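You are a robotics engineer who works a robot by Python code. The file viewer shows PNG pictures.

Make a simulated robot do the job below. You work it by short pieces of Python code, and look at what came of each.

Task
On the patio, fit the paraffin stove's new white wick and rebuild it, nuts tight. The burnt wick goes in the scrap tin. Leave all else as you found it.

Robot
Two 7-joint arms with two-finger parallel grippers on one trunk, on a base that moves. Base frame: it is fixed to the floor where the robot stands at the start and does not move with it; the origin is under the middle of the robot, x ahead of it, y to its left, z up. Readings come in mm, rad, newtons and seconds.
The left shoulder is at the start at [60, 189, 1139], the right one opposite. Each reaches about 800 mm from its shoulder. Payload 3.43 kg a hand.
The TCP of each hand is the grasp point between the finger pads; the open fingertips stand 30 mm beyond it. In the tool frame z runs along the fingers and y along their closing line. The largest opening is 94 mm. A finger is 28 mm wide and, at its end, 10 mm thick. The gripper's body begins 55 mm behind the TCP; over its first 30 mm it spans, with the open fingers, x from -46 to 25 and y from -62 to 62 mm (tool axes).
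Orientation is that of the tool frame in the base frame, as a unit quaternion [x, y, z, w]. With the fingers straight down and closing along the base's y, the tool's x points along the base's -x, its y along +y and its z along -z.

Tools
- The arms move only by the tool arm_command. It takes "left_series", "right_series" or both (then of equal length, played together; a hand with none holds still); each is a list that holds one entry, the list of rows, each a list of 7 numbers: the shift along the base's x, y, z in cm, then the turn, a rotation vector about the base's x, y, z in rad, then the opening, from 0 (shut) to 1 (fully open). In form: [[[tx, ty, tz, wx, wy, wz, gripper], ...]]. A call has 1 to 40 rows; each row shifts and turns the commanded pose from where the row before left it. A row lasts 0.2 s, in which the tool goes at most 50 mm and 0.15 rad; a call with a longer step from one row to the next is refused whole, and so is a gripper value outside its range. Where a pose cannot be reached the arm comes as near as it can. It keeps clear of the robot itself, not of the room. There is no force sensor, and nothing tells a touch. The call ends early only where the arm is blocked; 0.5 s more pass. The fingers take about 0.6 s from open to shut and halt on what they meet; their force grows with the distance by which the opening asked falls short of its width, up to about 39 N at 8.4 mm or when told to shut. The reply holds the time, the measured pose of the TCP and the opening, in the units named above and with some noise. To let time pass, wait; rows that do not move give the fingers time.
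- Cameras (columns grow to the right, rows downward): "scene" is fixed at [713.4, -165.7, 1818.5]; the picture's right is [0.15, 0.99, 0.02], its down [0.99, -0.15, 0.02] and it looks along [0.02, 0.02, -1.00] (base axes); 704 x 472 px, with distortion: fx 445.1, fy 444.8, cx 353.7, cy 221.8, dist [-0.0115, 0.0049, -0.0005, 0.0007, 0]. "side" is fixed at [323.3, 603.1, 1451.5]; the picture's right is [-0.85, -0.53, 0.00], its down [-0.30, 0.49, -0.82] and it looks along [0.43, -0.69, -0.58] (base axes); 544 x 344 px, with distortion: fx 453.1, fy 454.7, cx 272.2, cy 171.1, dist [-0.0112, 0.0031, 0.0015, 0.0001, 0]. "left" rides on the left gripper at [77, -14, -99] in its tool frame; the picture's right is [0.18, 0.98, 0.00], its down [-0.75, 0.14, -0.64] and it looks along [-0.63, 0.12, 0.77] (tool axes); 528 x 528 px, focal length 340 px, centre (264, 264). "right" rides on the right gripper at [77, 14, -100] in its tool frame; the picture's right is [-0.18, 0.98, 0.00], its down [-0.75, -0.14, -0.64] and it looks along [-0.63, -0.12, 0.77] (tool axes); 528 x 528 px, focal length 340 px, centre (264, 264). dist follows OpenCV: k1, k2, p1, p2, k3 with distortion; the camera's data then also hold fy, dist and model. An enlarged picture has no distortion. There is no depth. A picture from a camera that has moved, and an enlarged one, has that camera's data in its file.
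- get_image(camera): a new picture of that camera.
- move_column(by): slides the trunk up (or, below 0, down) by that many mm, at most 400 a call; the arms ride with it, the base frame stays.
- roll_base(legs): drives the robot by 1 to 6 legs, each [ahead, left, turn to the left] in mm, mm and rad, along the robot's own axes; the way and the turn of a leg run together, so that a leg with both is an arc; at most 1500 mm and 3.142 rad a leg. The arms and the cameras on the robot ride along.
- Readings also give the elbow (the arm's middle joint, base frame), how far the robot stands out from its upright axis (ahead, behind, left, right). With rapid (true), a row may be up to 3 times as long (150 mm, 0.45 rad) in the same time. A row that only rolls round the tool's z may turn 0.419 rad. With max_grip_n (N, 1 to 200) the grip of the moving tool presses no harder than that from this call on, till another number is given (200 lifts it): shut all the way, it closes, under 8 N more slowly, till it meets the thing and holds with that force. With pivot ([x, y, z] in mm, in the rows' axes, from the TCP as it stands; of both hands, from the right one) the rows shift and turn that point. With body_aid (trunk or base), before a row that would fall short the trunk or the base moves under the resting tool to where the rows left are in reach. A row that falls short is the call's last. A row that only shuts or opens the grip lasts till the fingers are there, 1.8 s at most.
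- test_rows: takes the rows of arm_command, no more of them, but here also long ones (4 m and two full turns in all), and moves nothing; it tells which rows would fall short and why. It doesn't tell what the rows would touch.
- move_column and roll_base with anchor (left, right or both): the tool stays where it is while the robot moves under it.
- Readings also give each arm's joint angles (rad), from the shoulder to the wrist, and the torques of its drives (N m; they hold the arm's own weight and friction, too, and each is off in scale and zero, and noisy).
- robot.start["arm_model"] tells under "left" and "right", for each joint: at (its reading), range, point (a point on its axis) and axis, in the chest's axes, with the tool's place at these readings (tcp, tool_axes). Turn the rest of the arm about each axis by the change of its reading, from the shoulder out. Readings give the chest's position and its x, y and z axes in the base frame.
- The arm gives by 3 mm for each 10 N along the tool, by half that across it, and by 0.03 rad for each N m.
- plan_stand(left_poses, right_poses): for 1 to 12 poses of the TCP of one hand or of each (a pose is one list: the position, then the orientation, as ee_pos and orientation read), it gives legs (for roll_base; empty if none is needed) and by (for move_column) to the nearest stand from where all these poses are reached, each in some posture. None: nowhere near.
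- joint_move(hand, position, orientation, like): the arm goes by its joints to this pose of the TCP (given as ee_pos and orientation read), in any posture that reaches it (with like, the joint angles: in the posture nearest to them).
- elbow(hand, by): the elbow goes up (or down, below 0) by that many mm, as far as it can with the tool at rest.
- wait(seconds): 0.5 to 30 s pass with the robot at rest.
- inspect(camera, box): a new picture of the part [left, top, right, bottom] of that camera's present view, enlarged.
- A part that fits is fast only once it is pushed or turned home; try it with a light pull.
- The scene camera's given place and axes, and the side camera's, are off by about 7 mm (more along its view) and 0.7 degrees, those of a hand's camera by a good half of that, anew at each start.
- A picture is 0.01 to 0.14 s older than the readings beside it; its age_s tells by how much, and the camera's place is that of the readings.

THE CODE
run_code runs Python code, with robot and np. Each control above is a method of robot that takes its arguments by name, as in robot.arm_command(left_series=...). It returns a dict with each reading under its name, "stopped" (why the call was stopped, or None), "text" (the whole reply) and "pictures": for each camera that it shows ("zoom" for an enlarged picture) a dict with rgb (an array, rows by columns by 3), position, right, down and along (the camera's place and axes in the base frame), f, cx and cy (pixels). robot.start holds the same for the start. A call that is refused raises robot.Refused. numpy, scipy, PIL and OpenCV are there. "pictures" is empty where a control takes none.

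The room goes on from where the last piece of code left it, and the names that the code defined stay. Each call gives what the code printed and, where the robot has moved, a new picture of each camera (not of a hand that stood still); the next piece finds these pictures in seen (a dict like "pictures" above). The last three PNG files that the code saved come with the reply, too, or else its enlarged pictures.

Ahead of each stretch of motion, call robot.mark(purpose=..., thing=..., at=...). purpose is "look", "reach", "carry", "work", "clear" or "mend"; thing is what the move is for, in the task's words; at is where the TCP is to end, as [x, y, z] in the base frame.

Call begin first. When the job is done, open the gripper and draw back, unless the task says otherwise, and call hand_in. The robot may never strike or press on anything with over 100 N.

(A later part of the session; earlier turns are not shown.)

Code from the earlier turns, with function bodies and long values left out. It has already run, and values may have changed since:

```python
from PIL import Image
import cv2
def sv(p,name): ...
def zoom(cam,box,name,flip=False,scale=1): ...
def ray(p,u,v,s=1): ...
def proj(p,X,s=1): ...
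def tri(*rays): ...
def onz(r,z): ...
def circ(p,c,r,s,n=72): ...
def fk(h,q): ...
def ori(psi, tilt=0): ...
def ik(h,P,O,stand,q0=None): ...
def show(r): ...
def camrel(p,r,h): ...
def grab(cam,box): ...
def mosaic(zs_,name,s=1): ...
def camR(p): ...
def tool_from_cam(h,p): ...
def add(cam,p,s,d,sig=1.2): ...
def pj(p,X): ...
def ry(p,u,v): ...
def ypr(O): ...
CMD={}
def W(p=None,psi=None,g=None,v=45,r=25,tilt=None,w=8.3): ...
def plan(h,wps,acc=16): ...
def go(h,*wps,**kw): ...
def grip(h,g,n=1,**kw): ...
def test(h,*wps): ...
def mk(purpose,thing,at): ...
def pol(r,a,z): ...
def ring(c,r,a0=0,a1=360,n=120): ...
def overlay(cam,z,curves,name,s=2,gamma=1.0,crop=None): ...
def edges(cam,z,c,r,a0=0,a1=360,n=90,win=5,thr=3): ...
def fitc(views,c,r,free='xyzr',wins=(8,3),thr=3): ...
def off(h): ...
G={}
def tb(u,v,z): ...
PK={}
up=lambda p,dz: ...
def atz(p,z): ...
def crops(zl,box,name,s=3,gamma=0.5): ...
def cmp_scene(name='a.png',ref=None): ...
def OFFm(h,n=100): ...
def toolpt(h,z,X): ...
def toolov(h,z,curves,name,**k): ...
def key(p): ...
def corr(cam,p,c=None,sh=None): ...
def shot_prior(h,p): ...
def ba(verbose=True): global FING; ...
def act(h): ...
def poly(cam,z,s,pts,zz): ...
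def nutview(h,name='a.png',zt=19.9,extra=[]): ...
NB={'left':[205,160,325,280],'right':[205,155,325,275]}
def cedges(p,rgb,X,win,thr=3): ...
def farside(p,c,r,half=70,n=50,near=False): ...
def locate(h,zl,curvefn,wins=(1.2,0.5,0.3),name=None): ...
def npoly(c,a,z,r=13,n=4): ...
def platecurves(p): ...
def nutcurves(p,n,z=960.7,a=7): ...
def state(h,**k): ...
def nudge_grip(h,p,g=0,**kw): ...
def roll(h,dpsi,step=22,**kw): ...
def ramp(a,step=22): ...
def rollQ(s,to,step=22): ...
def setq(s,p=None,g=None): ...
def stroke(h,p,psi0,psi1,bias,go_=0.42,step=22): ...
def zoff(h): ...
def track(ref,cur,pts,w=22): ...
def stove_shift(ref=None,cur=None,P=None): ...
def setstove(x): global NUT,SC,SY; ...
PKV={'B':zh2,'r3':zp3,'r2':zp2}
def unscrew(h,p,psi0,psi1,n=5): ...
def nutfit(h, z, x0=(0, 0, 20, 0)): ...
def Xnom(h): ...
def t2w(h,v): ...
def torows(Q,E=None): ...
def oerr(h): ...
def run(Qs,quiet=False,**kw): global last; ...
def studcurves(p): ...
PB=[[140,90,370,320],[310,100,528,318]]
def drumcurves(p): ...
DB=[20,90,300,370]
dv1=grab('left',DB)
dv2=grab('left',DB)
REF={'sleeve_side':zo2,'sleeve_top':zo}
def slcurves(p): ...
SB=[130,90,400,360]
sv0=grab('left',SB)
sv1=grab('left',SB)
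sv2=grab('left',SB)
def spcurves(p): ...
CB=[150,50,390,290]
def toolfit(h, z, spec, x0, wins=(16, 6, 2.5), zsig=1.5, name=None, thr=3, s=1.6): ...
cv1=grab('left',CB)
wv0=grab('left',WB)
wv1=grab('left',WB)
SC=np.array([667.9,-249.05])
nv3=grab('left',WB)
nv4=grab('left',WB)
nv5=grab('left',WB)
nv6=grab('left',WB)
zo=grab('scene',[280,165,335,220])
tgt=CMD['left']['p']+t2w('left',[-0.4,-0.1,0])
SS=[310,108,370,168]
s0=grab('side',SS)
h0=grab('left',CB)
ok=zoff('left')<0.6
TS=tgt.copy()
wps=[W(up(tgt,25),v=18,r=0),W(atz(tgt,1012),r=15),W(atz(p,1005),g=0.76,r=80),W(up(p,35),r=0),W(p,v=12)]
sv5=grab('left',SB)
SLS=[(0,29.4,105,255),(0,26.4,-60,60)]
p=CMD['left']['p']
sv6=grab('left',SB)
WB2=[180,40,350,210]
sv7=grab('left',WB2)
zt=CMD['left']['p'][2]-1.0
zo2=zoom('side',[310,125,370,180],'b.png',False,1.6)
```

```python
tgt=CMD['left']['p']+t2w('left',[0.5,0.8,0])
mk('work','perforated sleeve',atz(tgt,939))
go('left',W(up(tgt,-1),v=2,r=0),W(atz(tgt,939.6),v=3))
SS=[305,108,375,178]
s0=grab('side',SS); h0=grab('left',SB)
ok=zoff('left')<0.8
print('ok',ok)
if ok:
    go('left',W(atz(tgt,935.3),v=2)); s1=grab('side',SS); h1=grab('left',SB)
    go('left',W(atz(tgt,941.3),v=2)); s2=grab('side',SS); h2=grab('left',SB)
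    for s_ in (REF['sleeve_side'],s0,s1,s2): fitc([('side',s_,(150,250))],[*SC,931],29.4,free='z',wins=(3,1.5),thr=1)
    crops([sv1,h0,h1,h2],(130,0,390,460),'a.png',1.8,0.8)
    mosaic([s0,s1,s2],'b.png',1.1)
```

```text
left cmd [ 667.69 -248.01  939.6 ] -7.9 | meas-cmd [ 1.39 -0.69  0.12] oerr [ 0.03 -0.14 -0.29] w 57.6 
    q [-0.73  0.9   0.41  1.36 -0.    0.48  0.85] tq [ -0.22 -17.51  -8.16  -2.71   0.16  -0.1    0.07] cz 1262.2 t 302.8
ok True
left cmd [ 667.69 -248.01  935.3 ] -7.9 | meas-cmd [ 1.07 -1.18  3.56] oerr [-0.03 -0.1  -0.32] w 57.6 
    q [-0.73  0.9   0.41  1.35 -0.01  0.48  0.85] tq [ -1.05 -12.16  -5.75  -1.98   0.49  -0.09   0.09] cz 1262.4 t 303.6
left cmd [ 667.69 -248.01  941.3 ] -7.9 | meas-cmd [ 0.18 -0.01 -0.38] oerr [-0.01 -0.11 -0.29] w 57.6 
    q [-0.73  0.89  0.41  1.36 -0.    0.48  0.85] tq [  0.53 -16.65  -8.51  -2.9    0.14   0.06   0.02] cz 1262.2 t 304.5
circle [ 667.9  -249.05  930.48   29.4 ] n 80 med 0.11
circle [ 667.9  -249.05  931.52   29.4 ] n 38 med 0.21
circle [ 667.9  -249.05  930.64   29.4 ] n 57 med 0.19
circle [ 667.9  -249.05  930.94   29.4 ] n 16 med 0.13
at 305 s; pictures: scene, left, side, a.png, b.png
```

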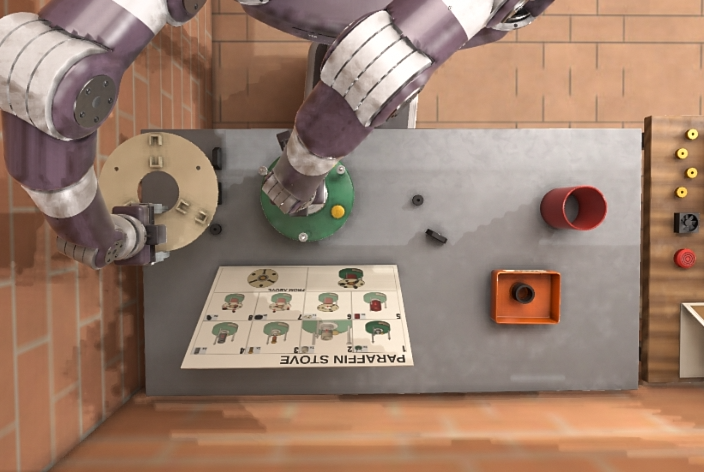

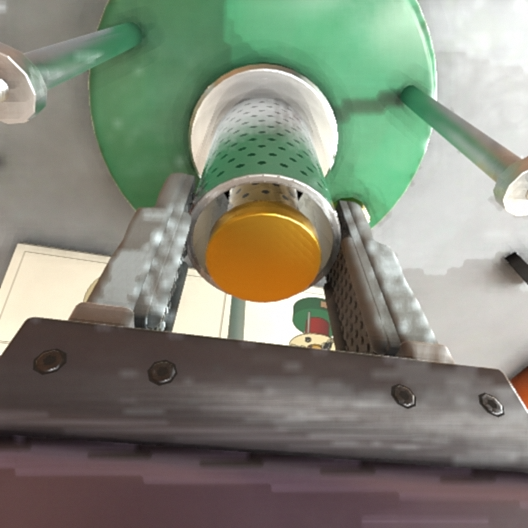

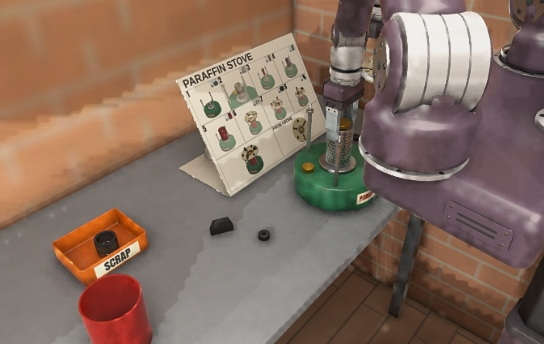

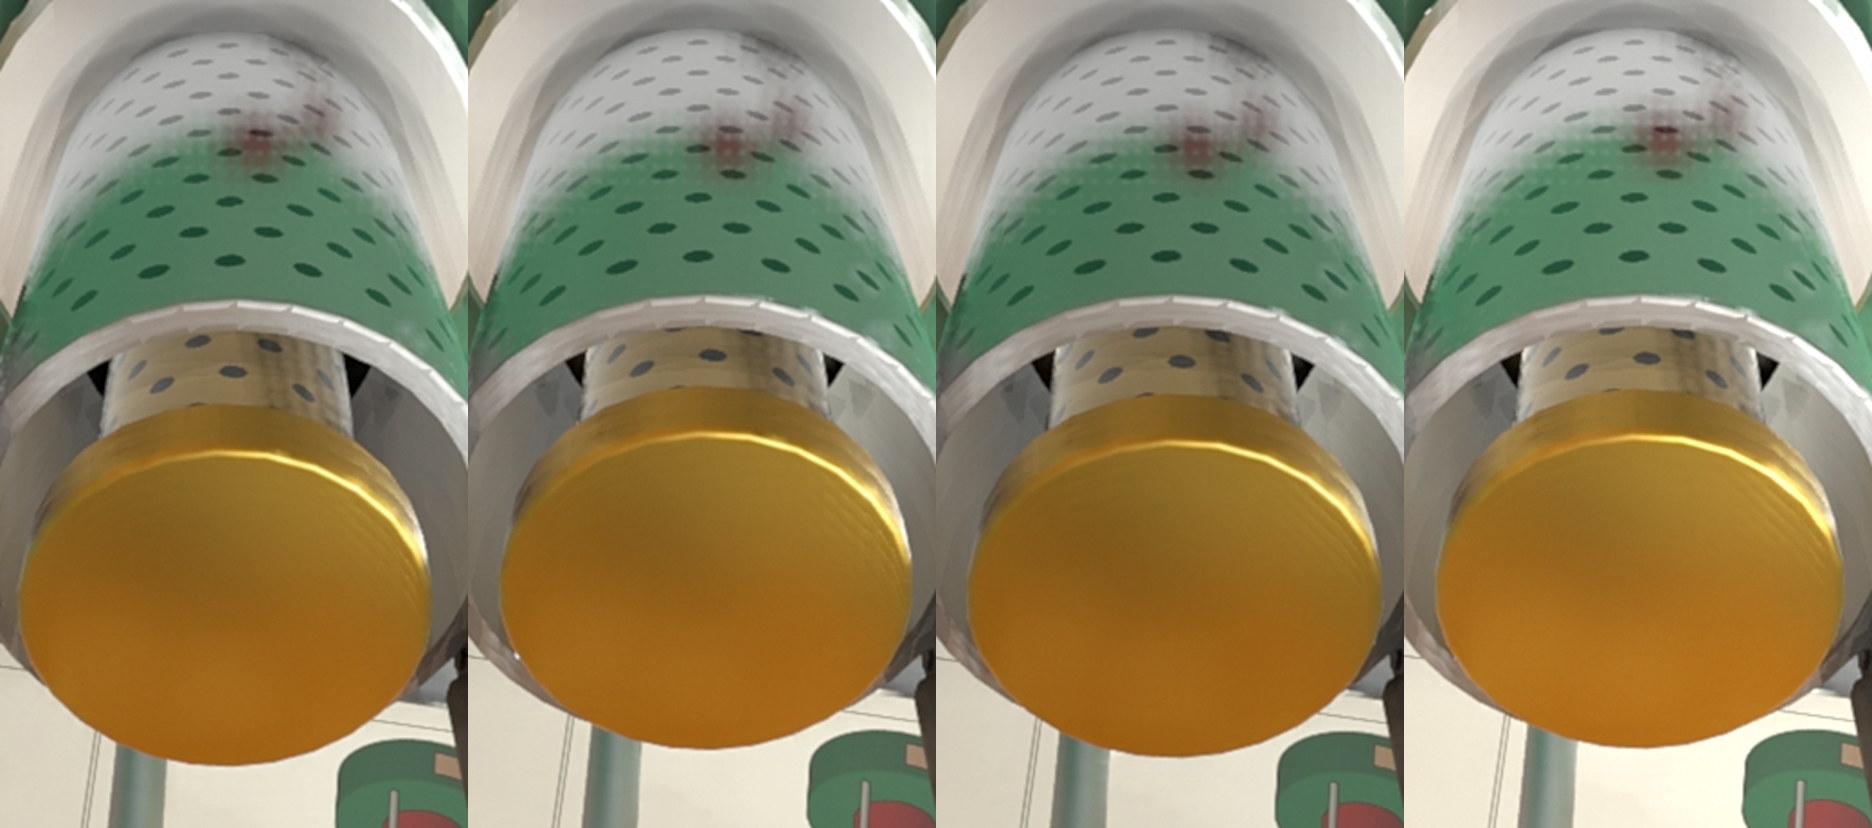

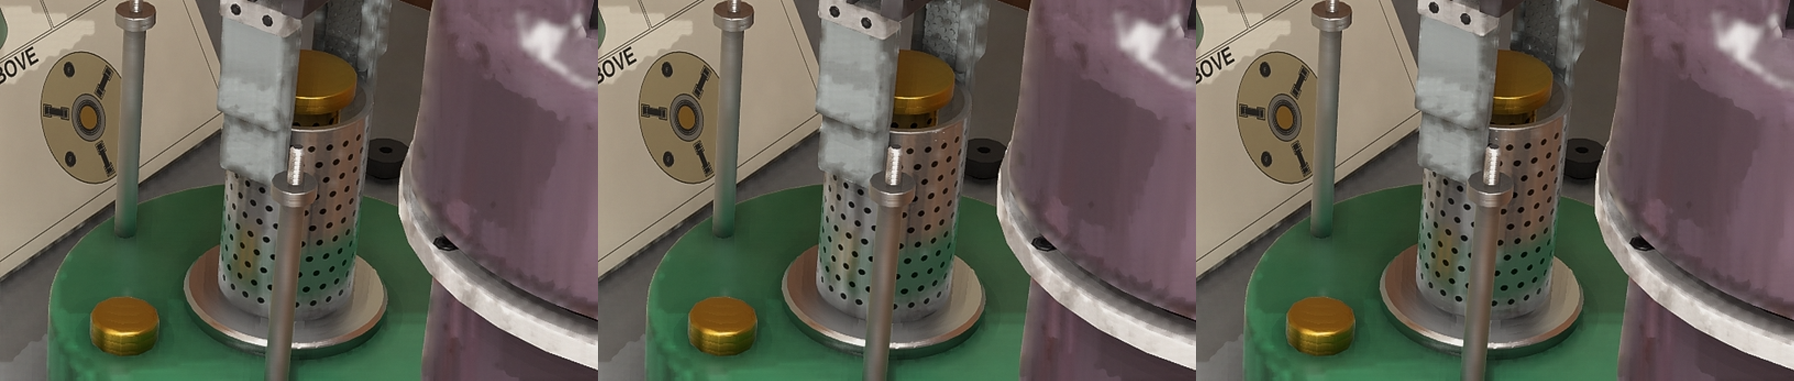

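```python
print('old wick before/after grip, new wick pressed/pulled/released: wick, then collar')
for n,z_ in [('wv0',wv0),('wv1',wv1),('nv3',nv3),('nv4',nv4),('nv5',nv5),('nv6',nv6)]:
    print(n,end=' '); a=toolfit('left',z_,[(0,22.6,130,230),(0,22.6,-60,60),(0,16.6,-70,70)],[0,0,8.8],wins=(6,2),zsig=0.05,thr=1)
    print('   ',end=' '); b=toolfit('left',z_,[(0,45,-100,100)],[0,0,50.6],wins=(6,2),zsig=0.05); print('      diff',(a-b)[:2])
print('sleeve')
for n,z_ in [('sv0',sv0),('sv1',sv1),('h0',h0),('h1',h1),('h2',h2)]:
    print(n,end=' '); a=toolfit('left',z_,[(0,29.4,-100,100),(0,26.4,-60,60)],[0,0,7.2],wins=(6,2),zsig=0.05)
    print('   ',end=' '); b=toolfit('left',z_,[(0,21,100,260),(7.5,21,-50,50)],[0,0,-3.8],wins=(8,3,2),zsig=1); print('      diff',(a-b))
for z_ in (REF['wick_top'],zo): fitc([('scene',z_)],[*SC,874.2],22.5,free='xyr',wins=(3,1.5))
```

```text
old wick before/after grip, new wick pressed/pulled/released: wick, then collar
wv0 in tool [0.22 0.53 8.8 ] n 73 med px 0.22
    in tool [ 0.13  0.44 50.6 ] n 41 med px 0.23
      diff [0.09 0.08]
wv1 in tool [ 0.25 -0.02  8.8 ] n 72 med px 0.36
    in tool [ 0.34 -0.71 50.6 ] n 43 med px 0.34
      diff [-0.1   0.69]
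nv3 in tool [-0.08  0.06  8.8 ] n 77 med px 0.22
    in tool [ 0.27 -0.13 50.6 ] n 46 med px 0.37
      diff [-0.34  0.19]
nv4 in tool [-0.07  0.07  8.8 ] n 74 med px 0.23
    in tool [ 0.28  0.05 50.6 ] n 45 med px 0.25
      diff [-0.35  0.02]
nv5 in tool [-0.08  0.06  8.8 ] n 77 med px 0.23
    in tool [ 0.23 -0.07 50.6 ] n 46 med px 0.22
      diff [-0.32  0.13]
nv6 in tool [ 0.57 -0.01  8.81] n 77 med px 0.58
    in tool [ 0.09 -0.31 50.6 ] n 39 med px 0.38
      diff [0.48 0.3 ]
sleeve
sv0 in tool [ 0.86 -0.3   7.2 ] n 73 med px 0.3
    in tool [ 0.14 -0.12 -3.45] n 61 med px 0.28
      diff [ 0.72 -0.18 10.65]
sv1 in tool [0.27 0.11 7.2 ] n 72 med px 0.25
    in tool [-0.5  -0.59 -3.39] n 59 med px 0.26
      diff [ 0.76  0.7  10.59]
h0 in tool [0.72 0.   7.2 ] n 70 med px 0.29
    in tool [ 1.79 -0.   -3.93] n 30 med px 0.37
      diff [-1.06  0.01 11.13]
h1 in tool [0.73 0.   7.2 ] n 69 med px 0.25
    in tool [ 0.37  0.64 -2.66] n 61 med px 0.28
      diff [ 0.36 -0.63  9.86]
h2 in tool [ 0.73 -0.    7.2 ] n 69 med px 0.24
    in tool [ 1.39 -0.13 -3.92] n 34 med px 0.46
      diff [-0.67  0.13 11.12]
circle [ 667.82 -249.15  874.2    22.6 ] n 72 med 0.06
circle [ 667.8  -248.9   874.2    22.48] n 81 med 0.05
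at 305 s; pictures: none, as the robot has not moved
```

```python
import inspect as _i
h='left'
mk('work','sleeve',[tgt[0],tgt[1],933])
go(h,W([tgt[0],tgt[1],958],v=10,r=0),W([tgt[0],tgt[1],944],v=8,r=0),W([tgt[0],tgt[1],932.8],v=3,r=0))
print('zoff',zoff(h))
zs_a=grab('side',[285,105,385,215])
mosaic([REF['sleeve_side'],zs_a],'a.png')
```

```text
left cmd [ 667.69 -248.01  932.8 ] -7.9 | meas-cmd [ 1.65 -0.83  6.57] oerr [-0.02  0.03 -0.19] w 57.6 
    q [-0.73  0.91  0.41  1.35  0.    0.48  0.84] tq [ -0.51 -10.87  -5.04  -1.27   0.3   -0.42   0.05] cz 1261.8 t 306.4
zoff 6.569302329934999
at 306 s; pictures: scene, side, a.png
```

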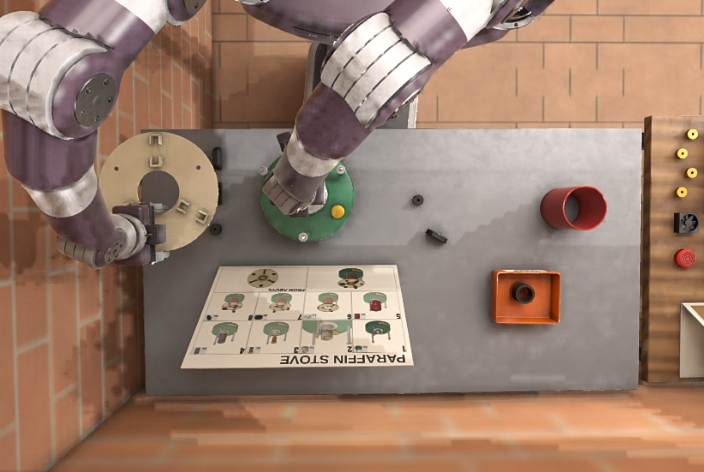

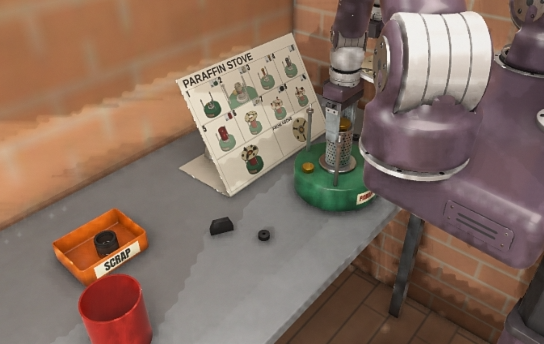

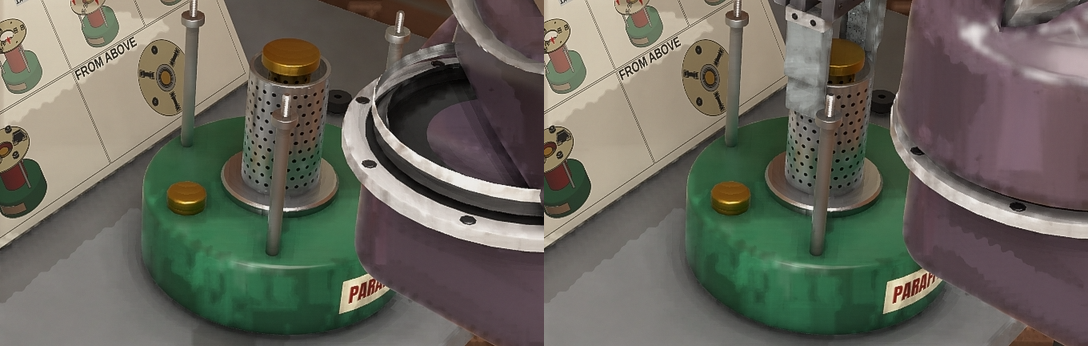

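```python
a=REF['sleeve_side']['rgb'][30:230,210:360]; b=zs_a['rgb'][30:230,210:360]
Image.fromarray(cv2.resize(np.hstack([a,b]),None,fx=4,fy=4,interpolation=cv2.INTER_CUBIC)).save('a.png')
print(track(REF['sleeve_side'],zs_a,np.array([[300,175],[285,190],[310,130],[310,100],[187,197]]),w=14))
print(DB, NB, PB)
```

```text
[[-0.67 -0.25  0.82]
 [-0.29 -0.41  0.93]
 [-0.73 -0.15  0.86]
 [-0.83 -0.24  0.85]
 [-0.09  0.02  1.  ]]
[20, 90, 300, 370] {'left': [205, 160, 325, 280], 'right': [205, 155, 325, 275]} [[140, 90, 370, 320], [310, 100, 528, 318]]
at 306 s; pictures: a.png
```

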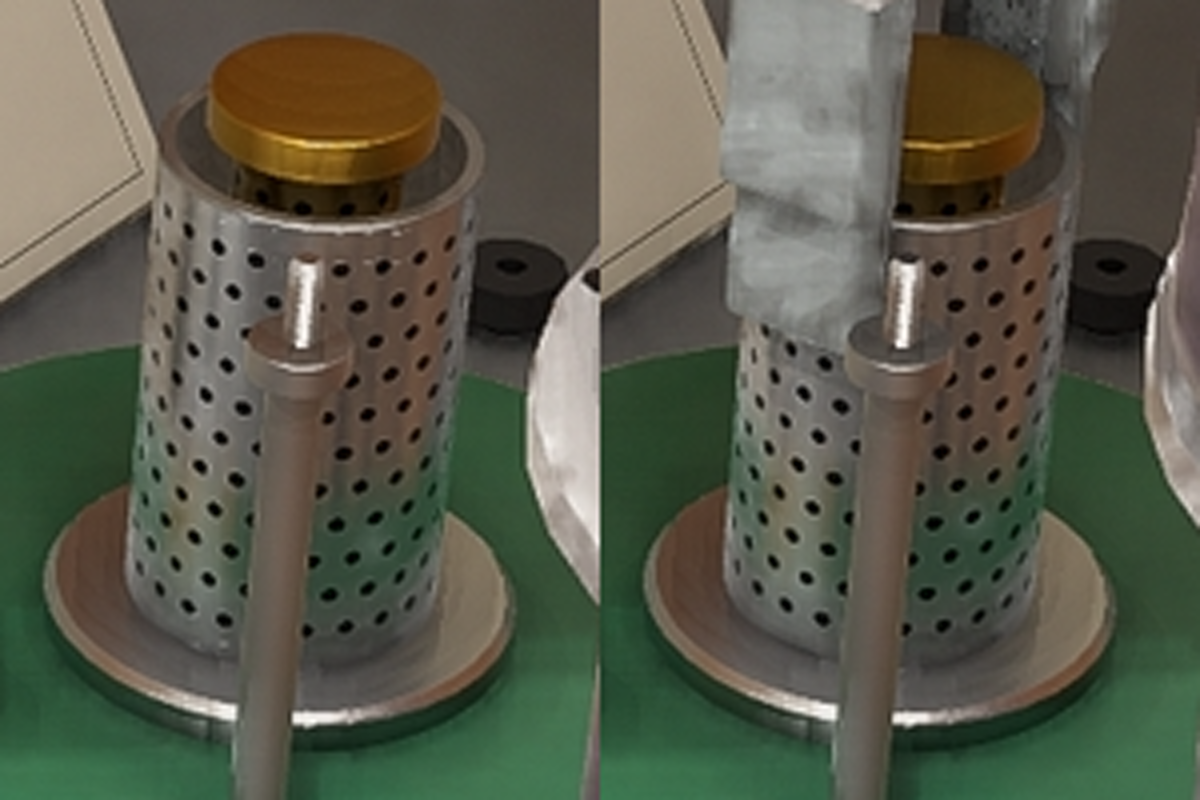

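```python
mk('clear','sleeve',[tgt[0],tgt[1],1005])
p0=np.array([tgt[0],tgt[1],938.8])
run({h:np.array([state(h),state(h,p=p0),state(h,p=p0,g=0.76)])},quiet=True)
pd_=PK['drum'].copy()
print(test(h,W([tgt[0],tgt[1],1012],v=25,r=20),W(atz(pd_,1000),g=0.14,r=60),W(atz(pd_,912),v=30)))
mk('reach','drum',atz(pd_,912))
go(h,W([tgt[0],tgt[1],1012],v=25,r=20),W(atz(pd_,1000),g=0.14,r=60),W(atz(pd_,912),v=30))
dv3=grab(h,DB)
mosaic([dv1,dv2,PKV['drum'] if not isinstance(PKV['drum'],(list,tuple)) else PKV['drum'][0],dv3],'a.png',s=0.8)
```

```text
every row is in reach
left cmd [798.66 385.98 912.  ] -7.9 | meas-cmd [1.12 1.05 2.59] oerr [ 0.12 -0.01 -0.23] w 13.3 
    q [ 0.86  1.04  0.33  1.25  0.    0.52 -0.75] tq [ -0.72 -16.67  -8.6   -3.25   0.07   0.05   0.15] cz 1260.5 t 312.0
at 312 s; pictures: scene, left, side, a.png
```

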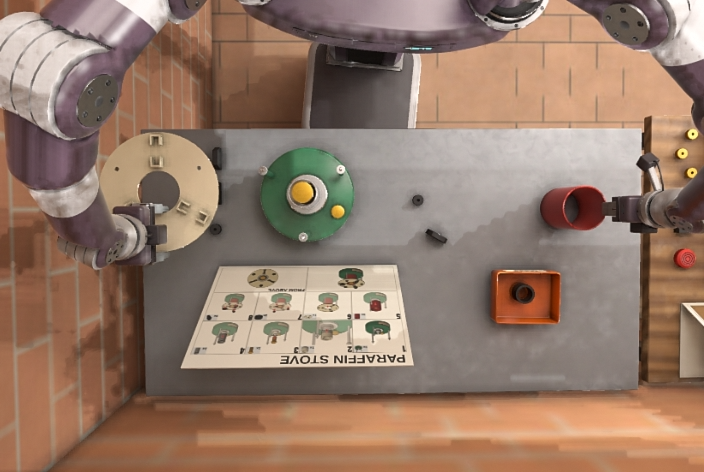

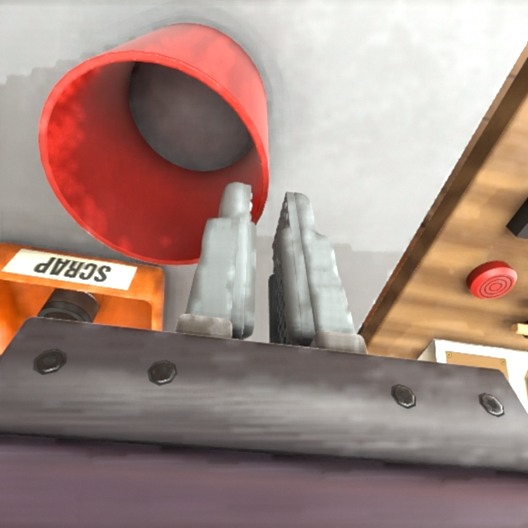

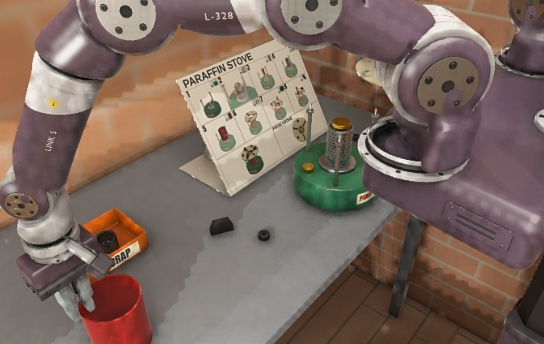

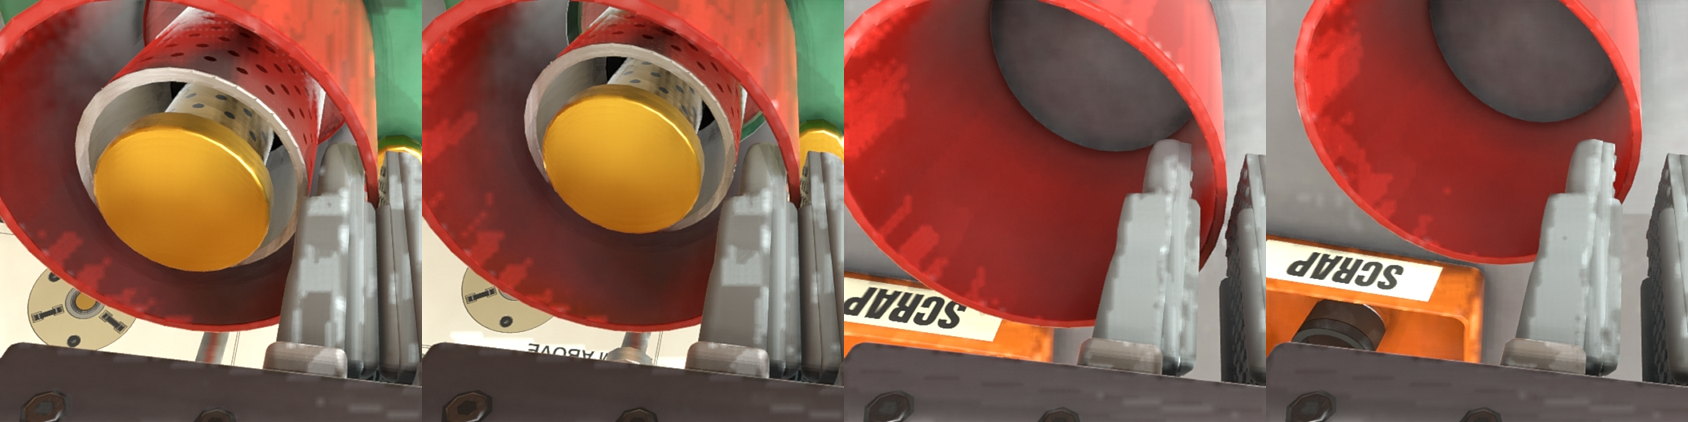

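```python
spec=[(0,48.6,110,250),(0,45.6,-60,60),(0,48.6,-60,60),(0,45.6,200,260)]
pk=PKV['drum'] if not isinstance(PKV['drum'],(list,tuple)) else PKV['drum'][0]
x1=toolfit(h,dv1,[(0,48.6,130,250),(0,45.6,10,60)],[0,-46,14.5],name='b.png')
xpk=toolfit(h,pk,[(0,48.6,130,250),(0,45.6,10,60)],[0,-46,15.5])
x3=toolfit(h,dv3,[(0,48.6,130,300),(0,45.6,10,70)],[0,-46,43],name='a.png')
```

```text
in tool [ -0.21 -46.16  12.97] n 35 med px 0.25
in tool [  0.93 -45.34  13.97] n 35 med px 0.24
in tool [  2.45 -47.03  42.57] n 47 med px 0.24
at 312 s; pictures: b.png, a.png
```

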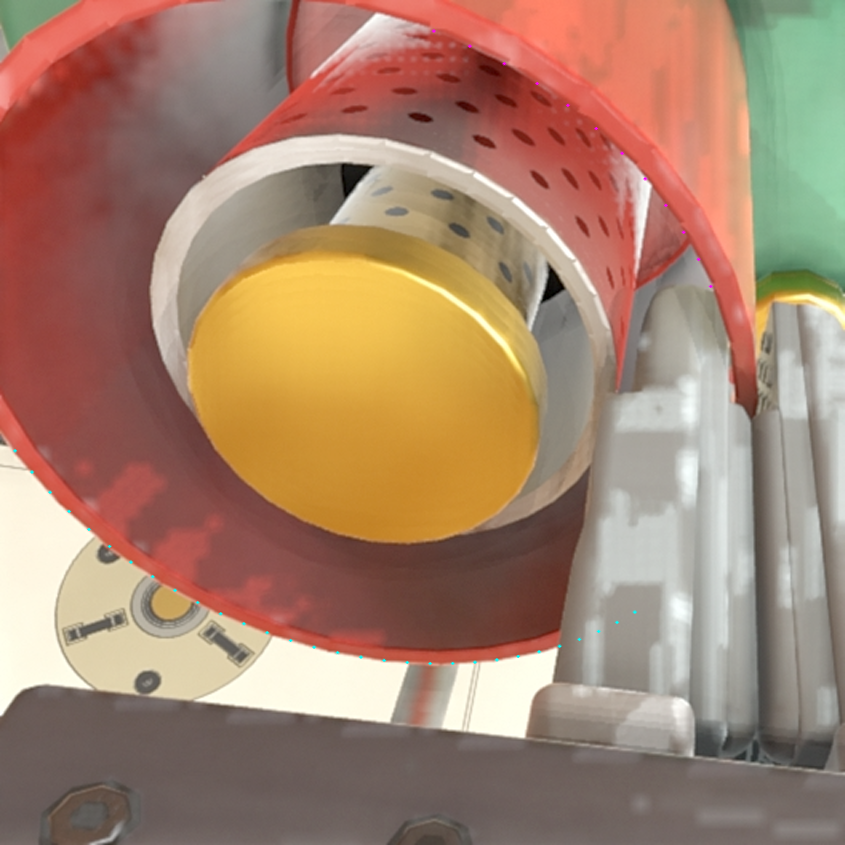

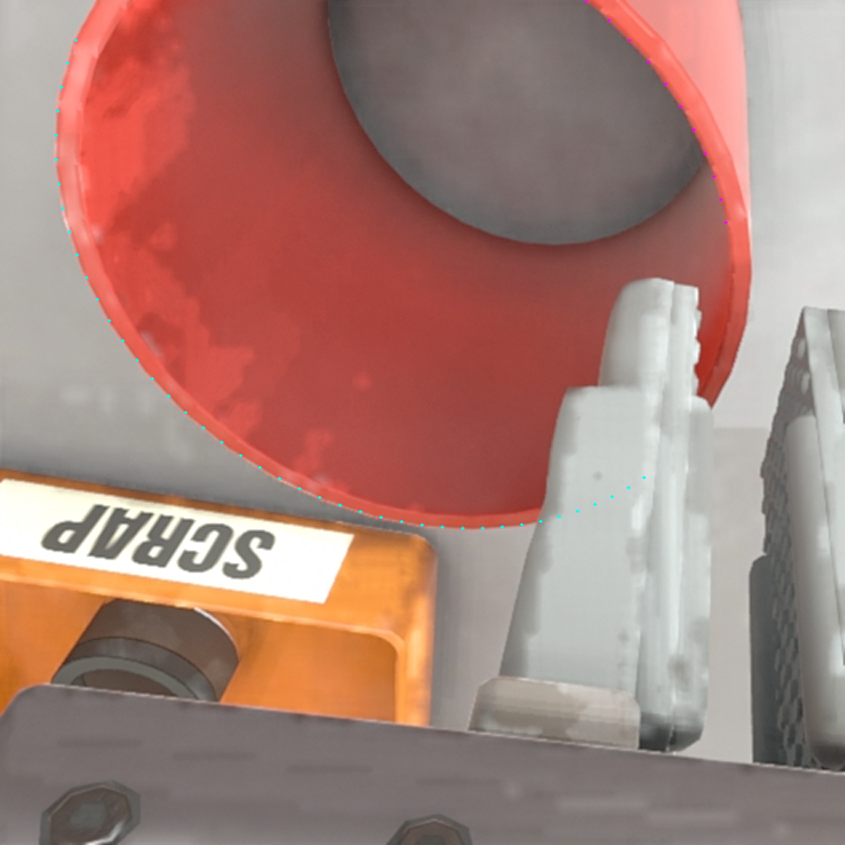

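```python
d=t2w(h,[2.3,-0.7,0]); print(d)
pg=atz(pd_+np.r_[d[:2],0],883.5)
mk('reach','drum',pg)
go(h,W(atz(pg,903),v=8,r=3),W(pg,v=10))
dv4=grab(h,DB)
x4=toolfit(h,dv4,[(0,48.6,130,250),(0,45.6,10,60)],[0,-46,13.5],name='a.png')
```

```text
[-2.37 -0.38  0.  ]
left cmd [796.29 385.61 883.5 ] -7.9 | meas-cmd [1.3  0.07 0.81] oerr [ 0.01 -0.01 -0.24] w 13.3 
    q [ 0.86  1.12  0.34  1.2   0.    0.48 -0.75] tq [ -0.12 -18.51  -8.25  -2.4    0.05  -0.02   0.15] cz 1260.5 t 313.9
in tool [  0.64 -45.04  13.31] n 36 med px 0.26
at 314 s; pictures: scene, left, side, a.png
```

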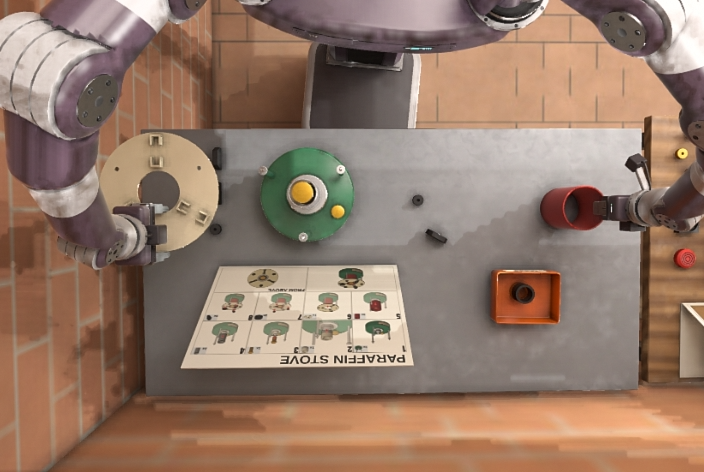

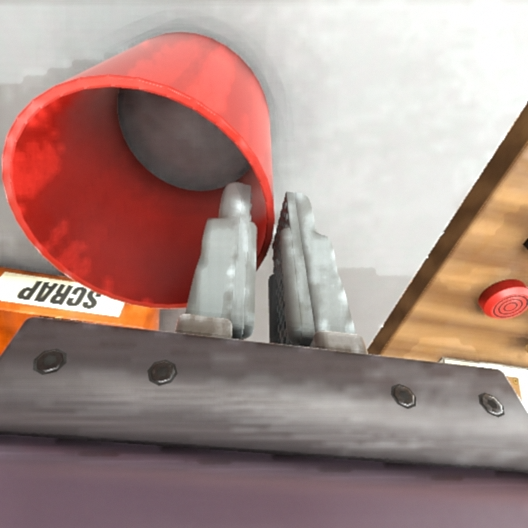

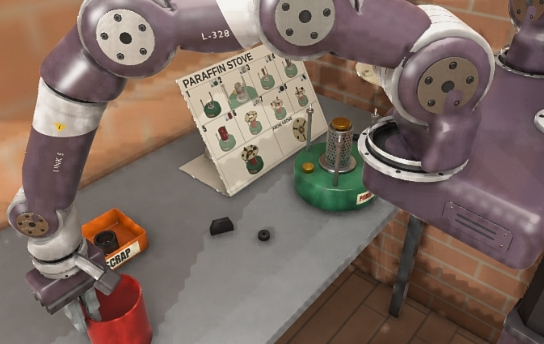

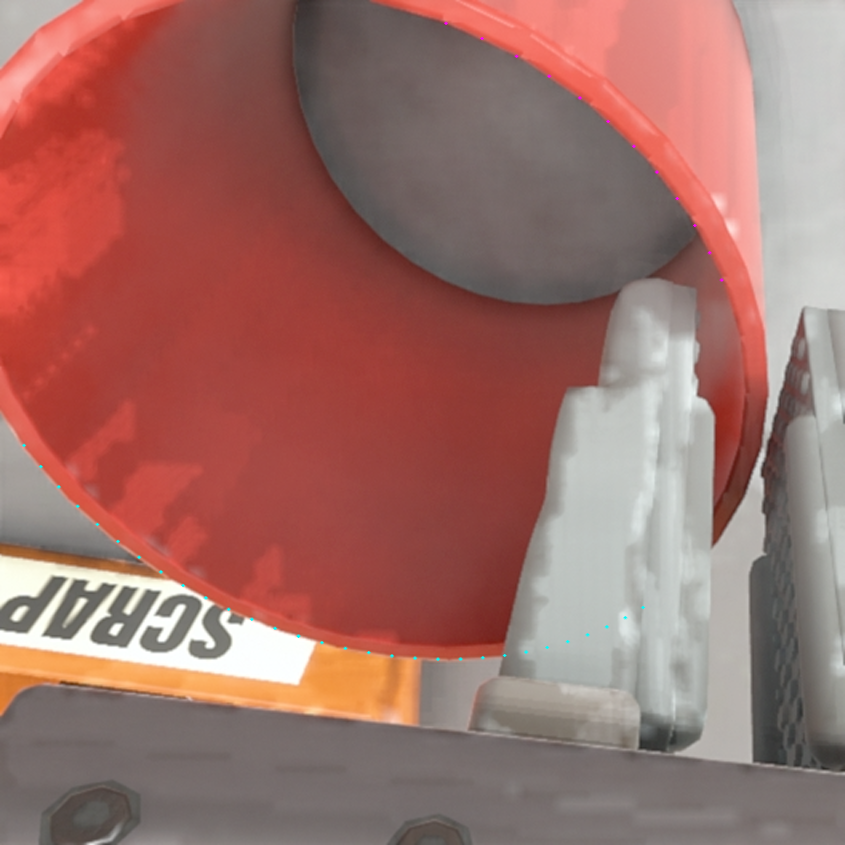

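```python
d=t2w(h,[0.5,0.8,0]); pg=pg+np.r_[d[:2],0]
nudge_grip(h,pg)
dv5=grab(h,DB)
x5=toolfit(h,dv5,[(0,48.6,130,250),(0,45.6,10,60)],[0,-46,13.5])
dtg=np.r_[tgt[:2],0]-t2w(h,[0,-46.1,0]); dtg[2]=0; print(dtg, G['drum'])
wp=[W(atz(pg,960),v=25,r=40),W(atz(pg*0.75+dtg*0.25,1105),r=80),W(atz(dtg,1105),r=15),W(atz(dtg,1082),v=15)]
print(test(h,*wp))
```

```text
left cmd [795.9  386.47 883.5 ] -7.9 | meas-cmd [ 1.97 -0.12  1.86] oerr [-0.03 -0.08 -0.22] w 4.3 
    q [ 0.86  1.12  0.34  1.2   0.    0.48 -0.75] tq [ -0.09 -16.66  -7.62  -3.19   0.19  -0.2    0.08] cz 1260.5 t 314.6
in tool [ -0.03 -46.25  13.76] n 37 med px 0.25
[ 674.06 -202.35    0.  ] [ 675.   -202.99  953.1 ]
every row is in reach
at 315 s; pictures: scene, left, side, 537_zoom.png
```

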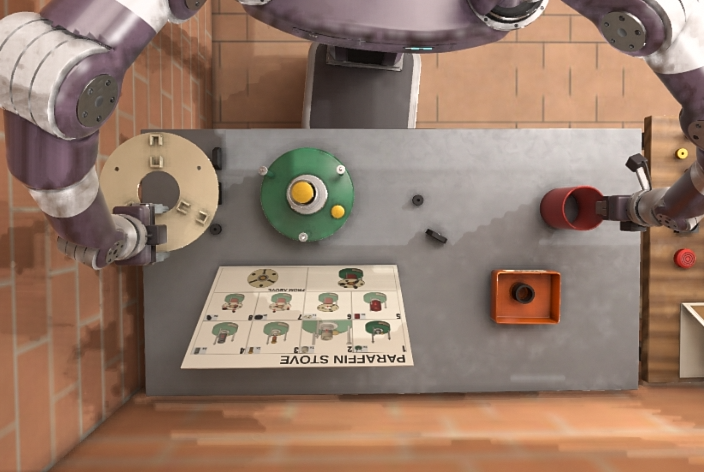

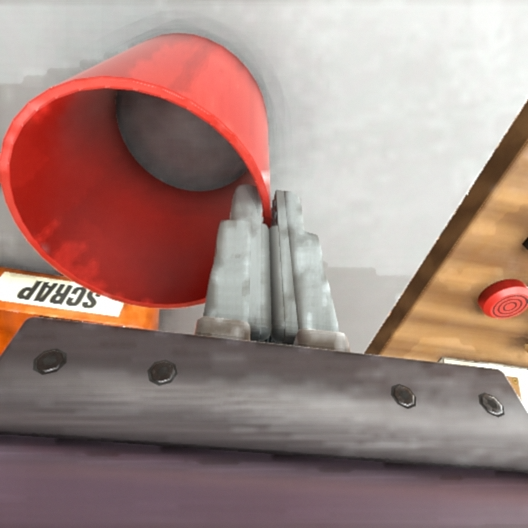

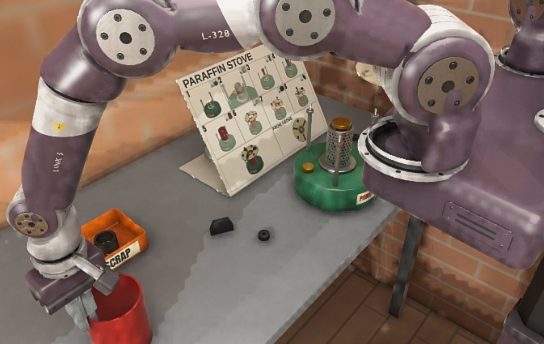

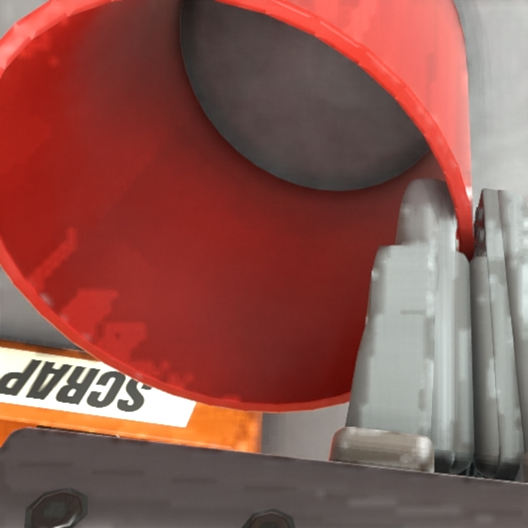

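```python
mk('carry','drum',atz(dtg,953))
go(h,*wp)
dv6=grab(h,DB)
x6=toolfit(h,dv6,[(0,48.6,130,250),(0,45.6,10,60)],[0,-46,13.5])
zd6=grab('side',[275,55,395,215])
mosaic([dv5,dv6],'a.png'); mosaic([zd6],'b.png',s=1.5)
```

```text
left cmd [ 674.06 -202.35 1082.  ] -7.9 | meas-cmd [ 1.85 -0.4  -0.92] oerr [-0.13 -0.05 -0.22] w 4.3 
    q [-0.66  0.49  0.36  1.63 -0.    0.66  0.77] tq [  0.   -14.6   -8.59  -3.93   0.11  -0.04   0.08] cz 1261.7 t 319.8
in tool [ -0.11 -46.14  13.87] n 36 med px 0.26
at 320 s; pictures: scene, left, side, a.png, b.png
```

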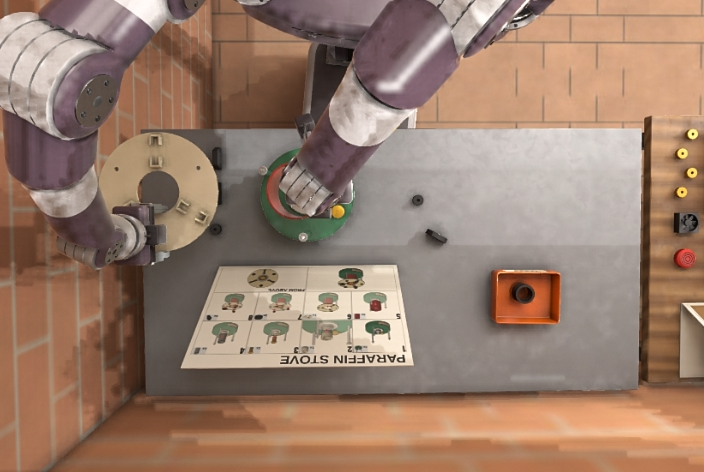

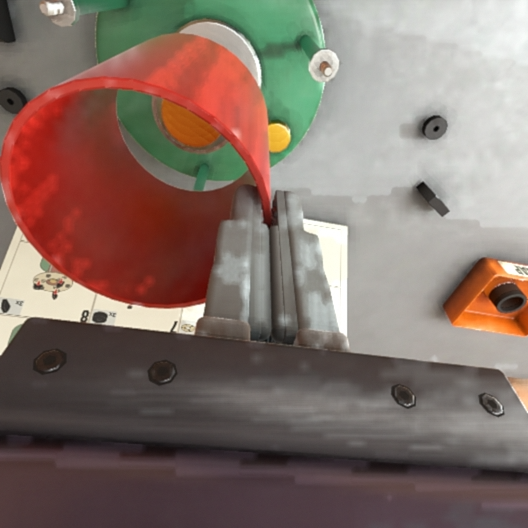

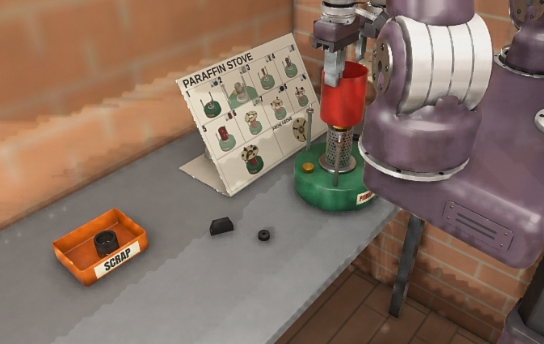

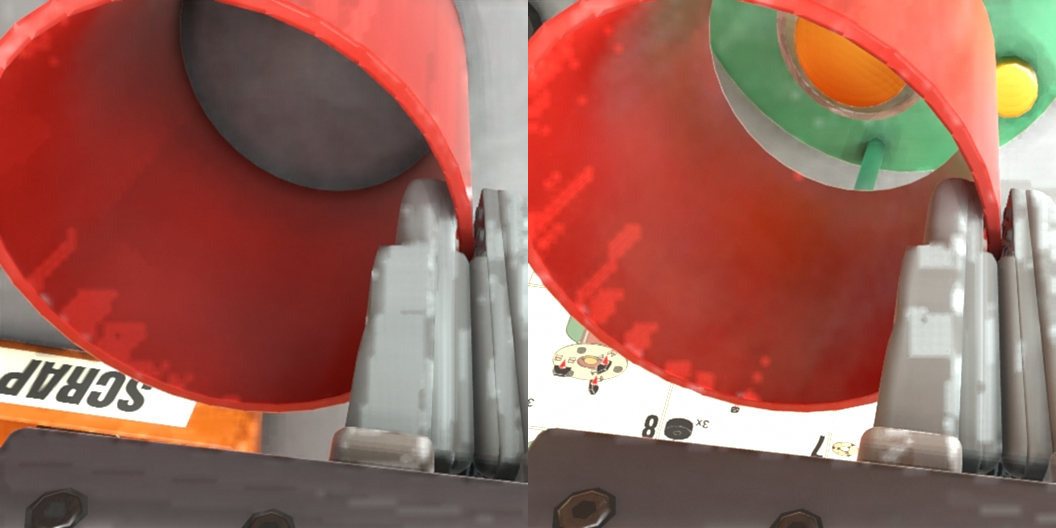

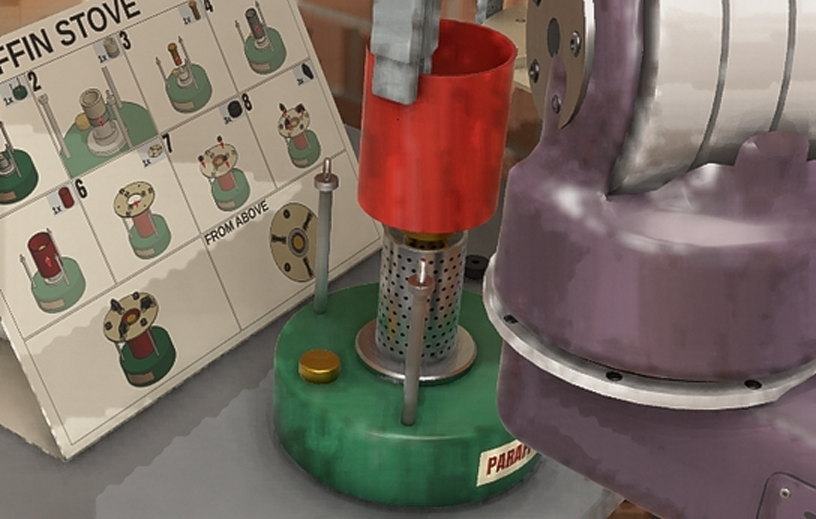

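```python
go(h,W(atz(dtg,965),v=25))
dv7=grab(h,DB)
sp=[(0,29.4,-50,70),(0,29.4,-130,-60),(-11,21,110,250)]
s1=toolfit(h,dv1,sp,[0,-46,21],name='b.png')
s2=toolfit(h,dv2,sp,[0,-46,34],wins=(24,8,2.5))
s7=toolfit(h,dv7,sp,[0,-46,34],name='c.png')
x7=toolfit(h,dv7,[(0,48.6,130,250),(0,45.6,10,60)],[0,-46,13.5])
mosaic([dv1,dv2,dv7],'a.png')
```

```text
left cmd [ 674.06 -202.35  965.  ] -7.9 | meas-cmd [1.16 0.47 0.1 ] oerr [-0.26  0.04 -0.35] w 4.3 
    q [-0.66  0.77  0.4   1.57 -0.01  0.41  0.78] tq [  0.36 -15.83  -7.76  -3.08   0.2    0.     0.03] cz 1261.6 t 321.4
in tool [  0.87 -45.17  19.58] n 79 med px 0.32
in tool [  0.98 -45.22  36.76] n 82 med px 0.25
in tool [  0.01 -47.76  34.22] n 81 med px 0.54
in tool [ -0.16 -46.16  13.91] n 35 med px 0.24
at 321 s; pictures: scene, left, side, b.png, c.png, a.png
```

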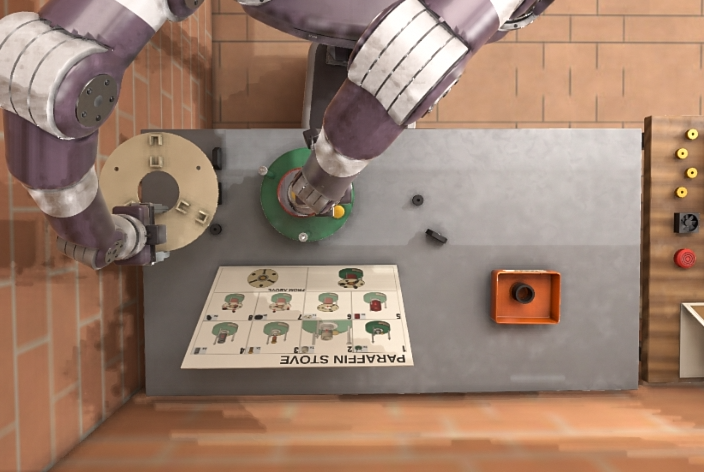

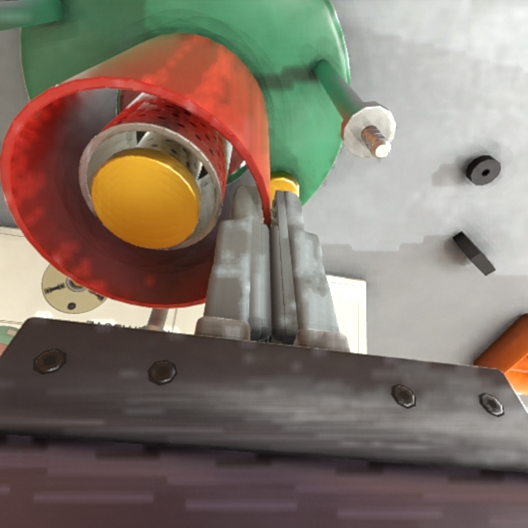

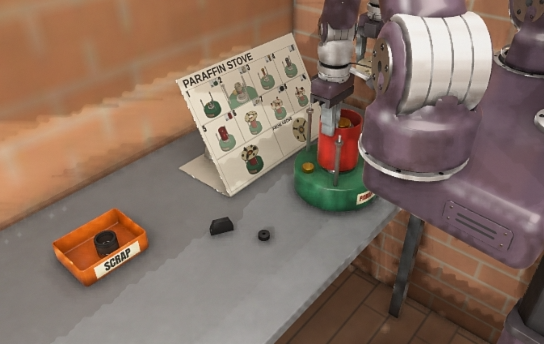

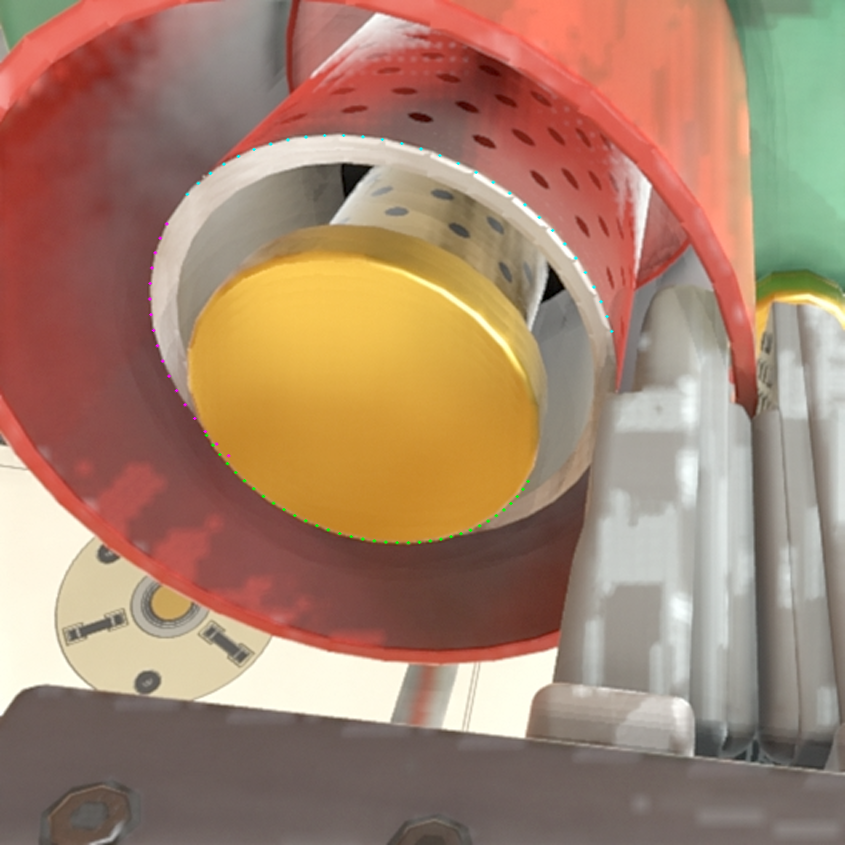

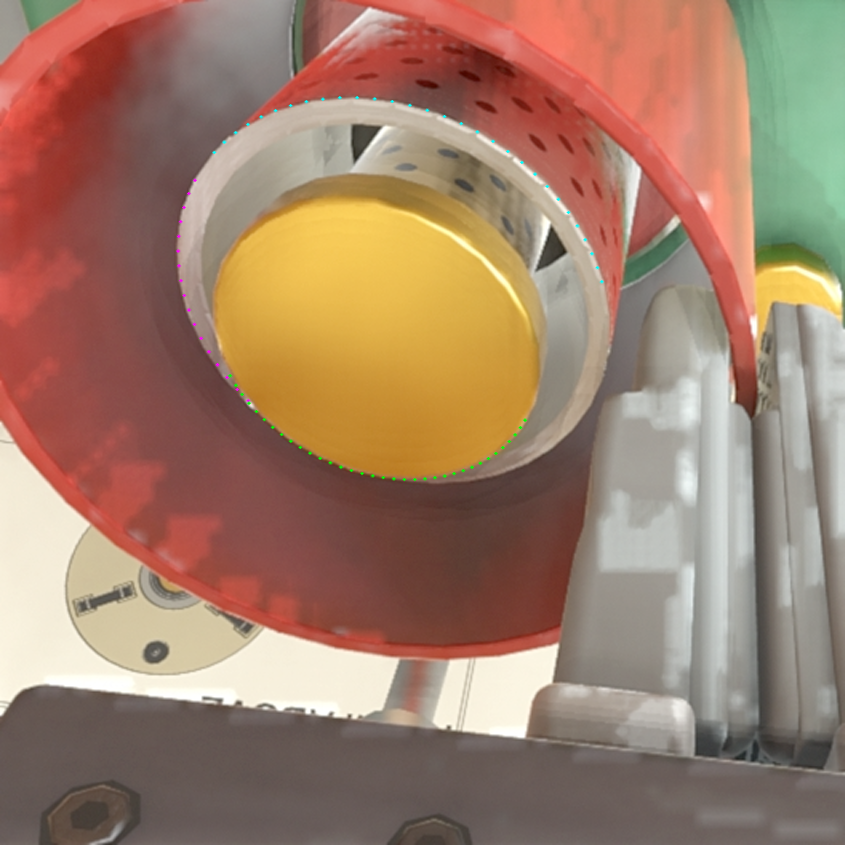

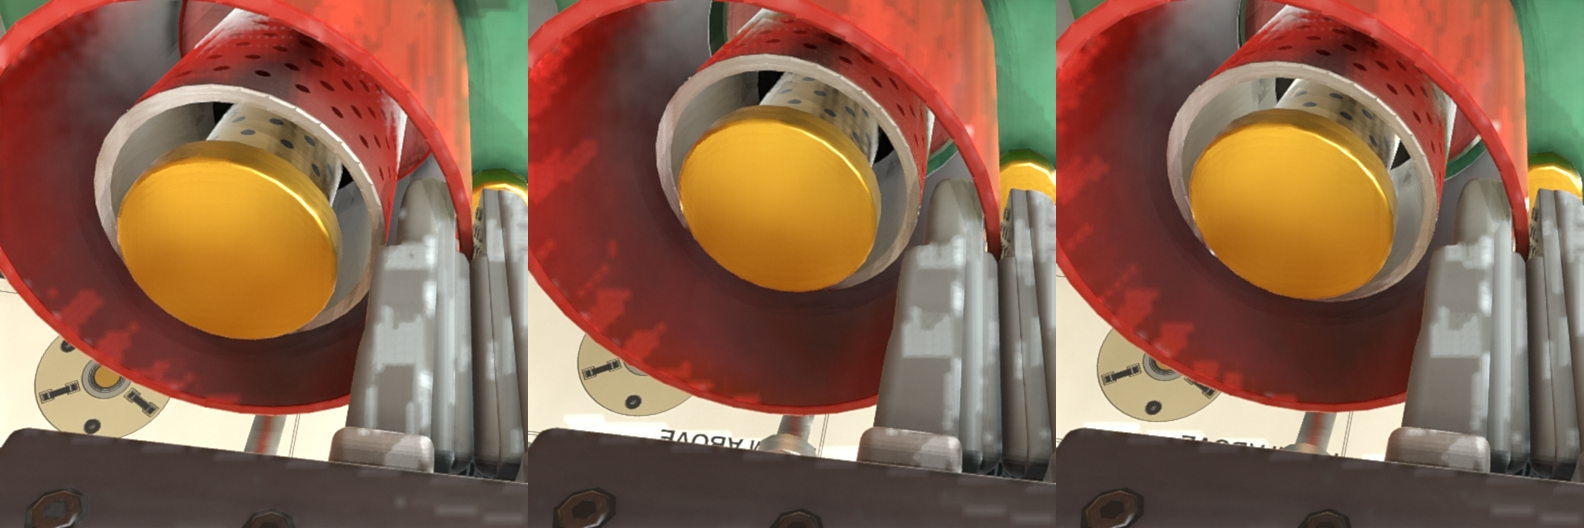

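```python
zg1=grab(h,[100,70,188,158]); zg2=grab(h,[190,115,278,203])
def gam(z,g=0.6): 
    z=dict(z); z['rgb']=(255*(z['rgb']/255.)**g).astype(np.uint8); return z
mosaic([gam(zg1),gam(zg2)],'a.png',s=1.5)
P,O=tool_from_cam(h,zg1)
def tr(c,r,a0=0,a1=360,n=180): return P+ring(c,r,a0,a1,n)@O.T
ims=[overlay(h,z,[tr([-0.16,-46.16,126.2],45.6),tr([-0.9,-48.6,132],45)],None,s=1.5,gamma=0.6) for z in (zg1,zg2)]
Image.fromarray(np.hstack(ims)).save('b.png')
```

```text
at 321 s; pictures: a.png, b.png
```

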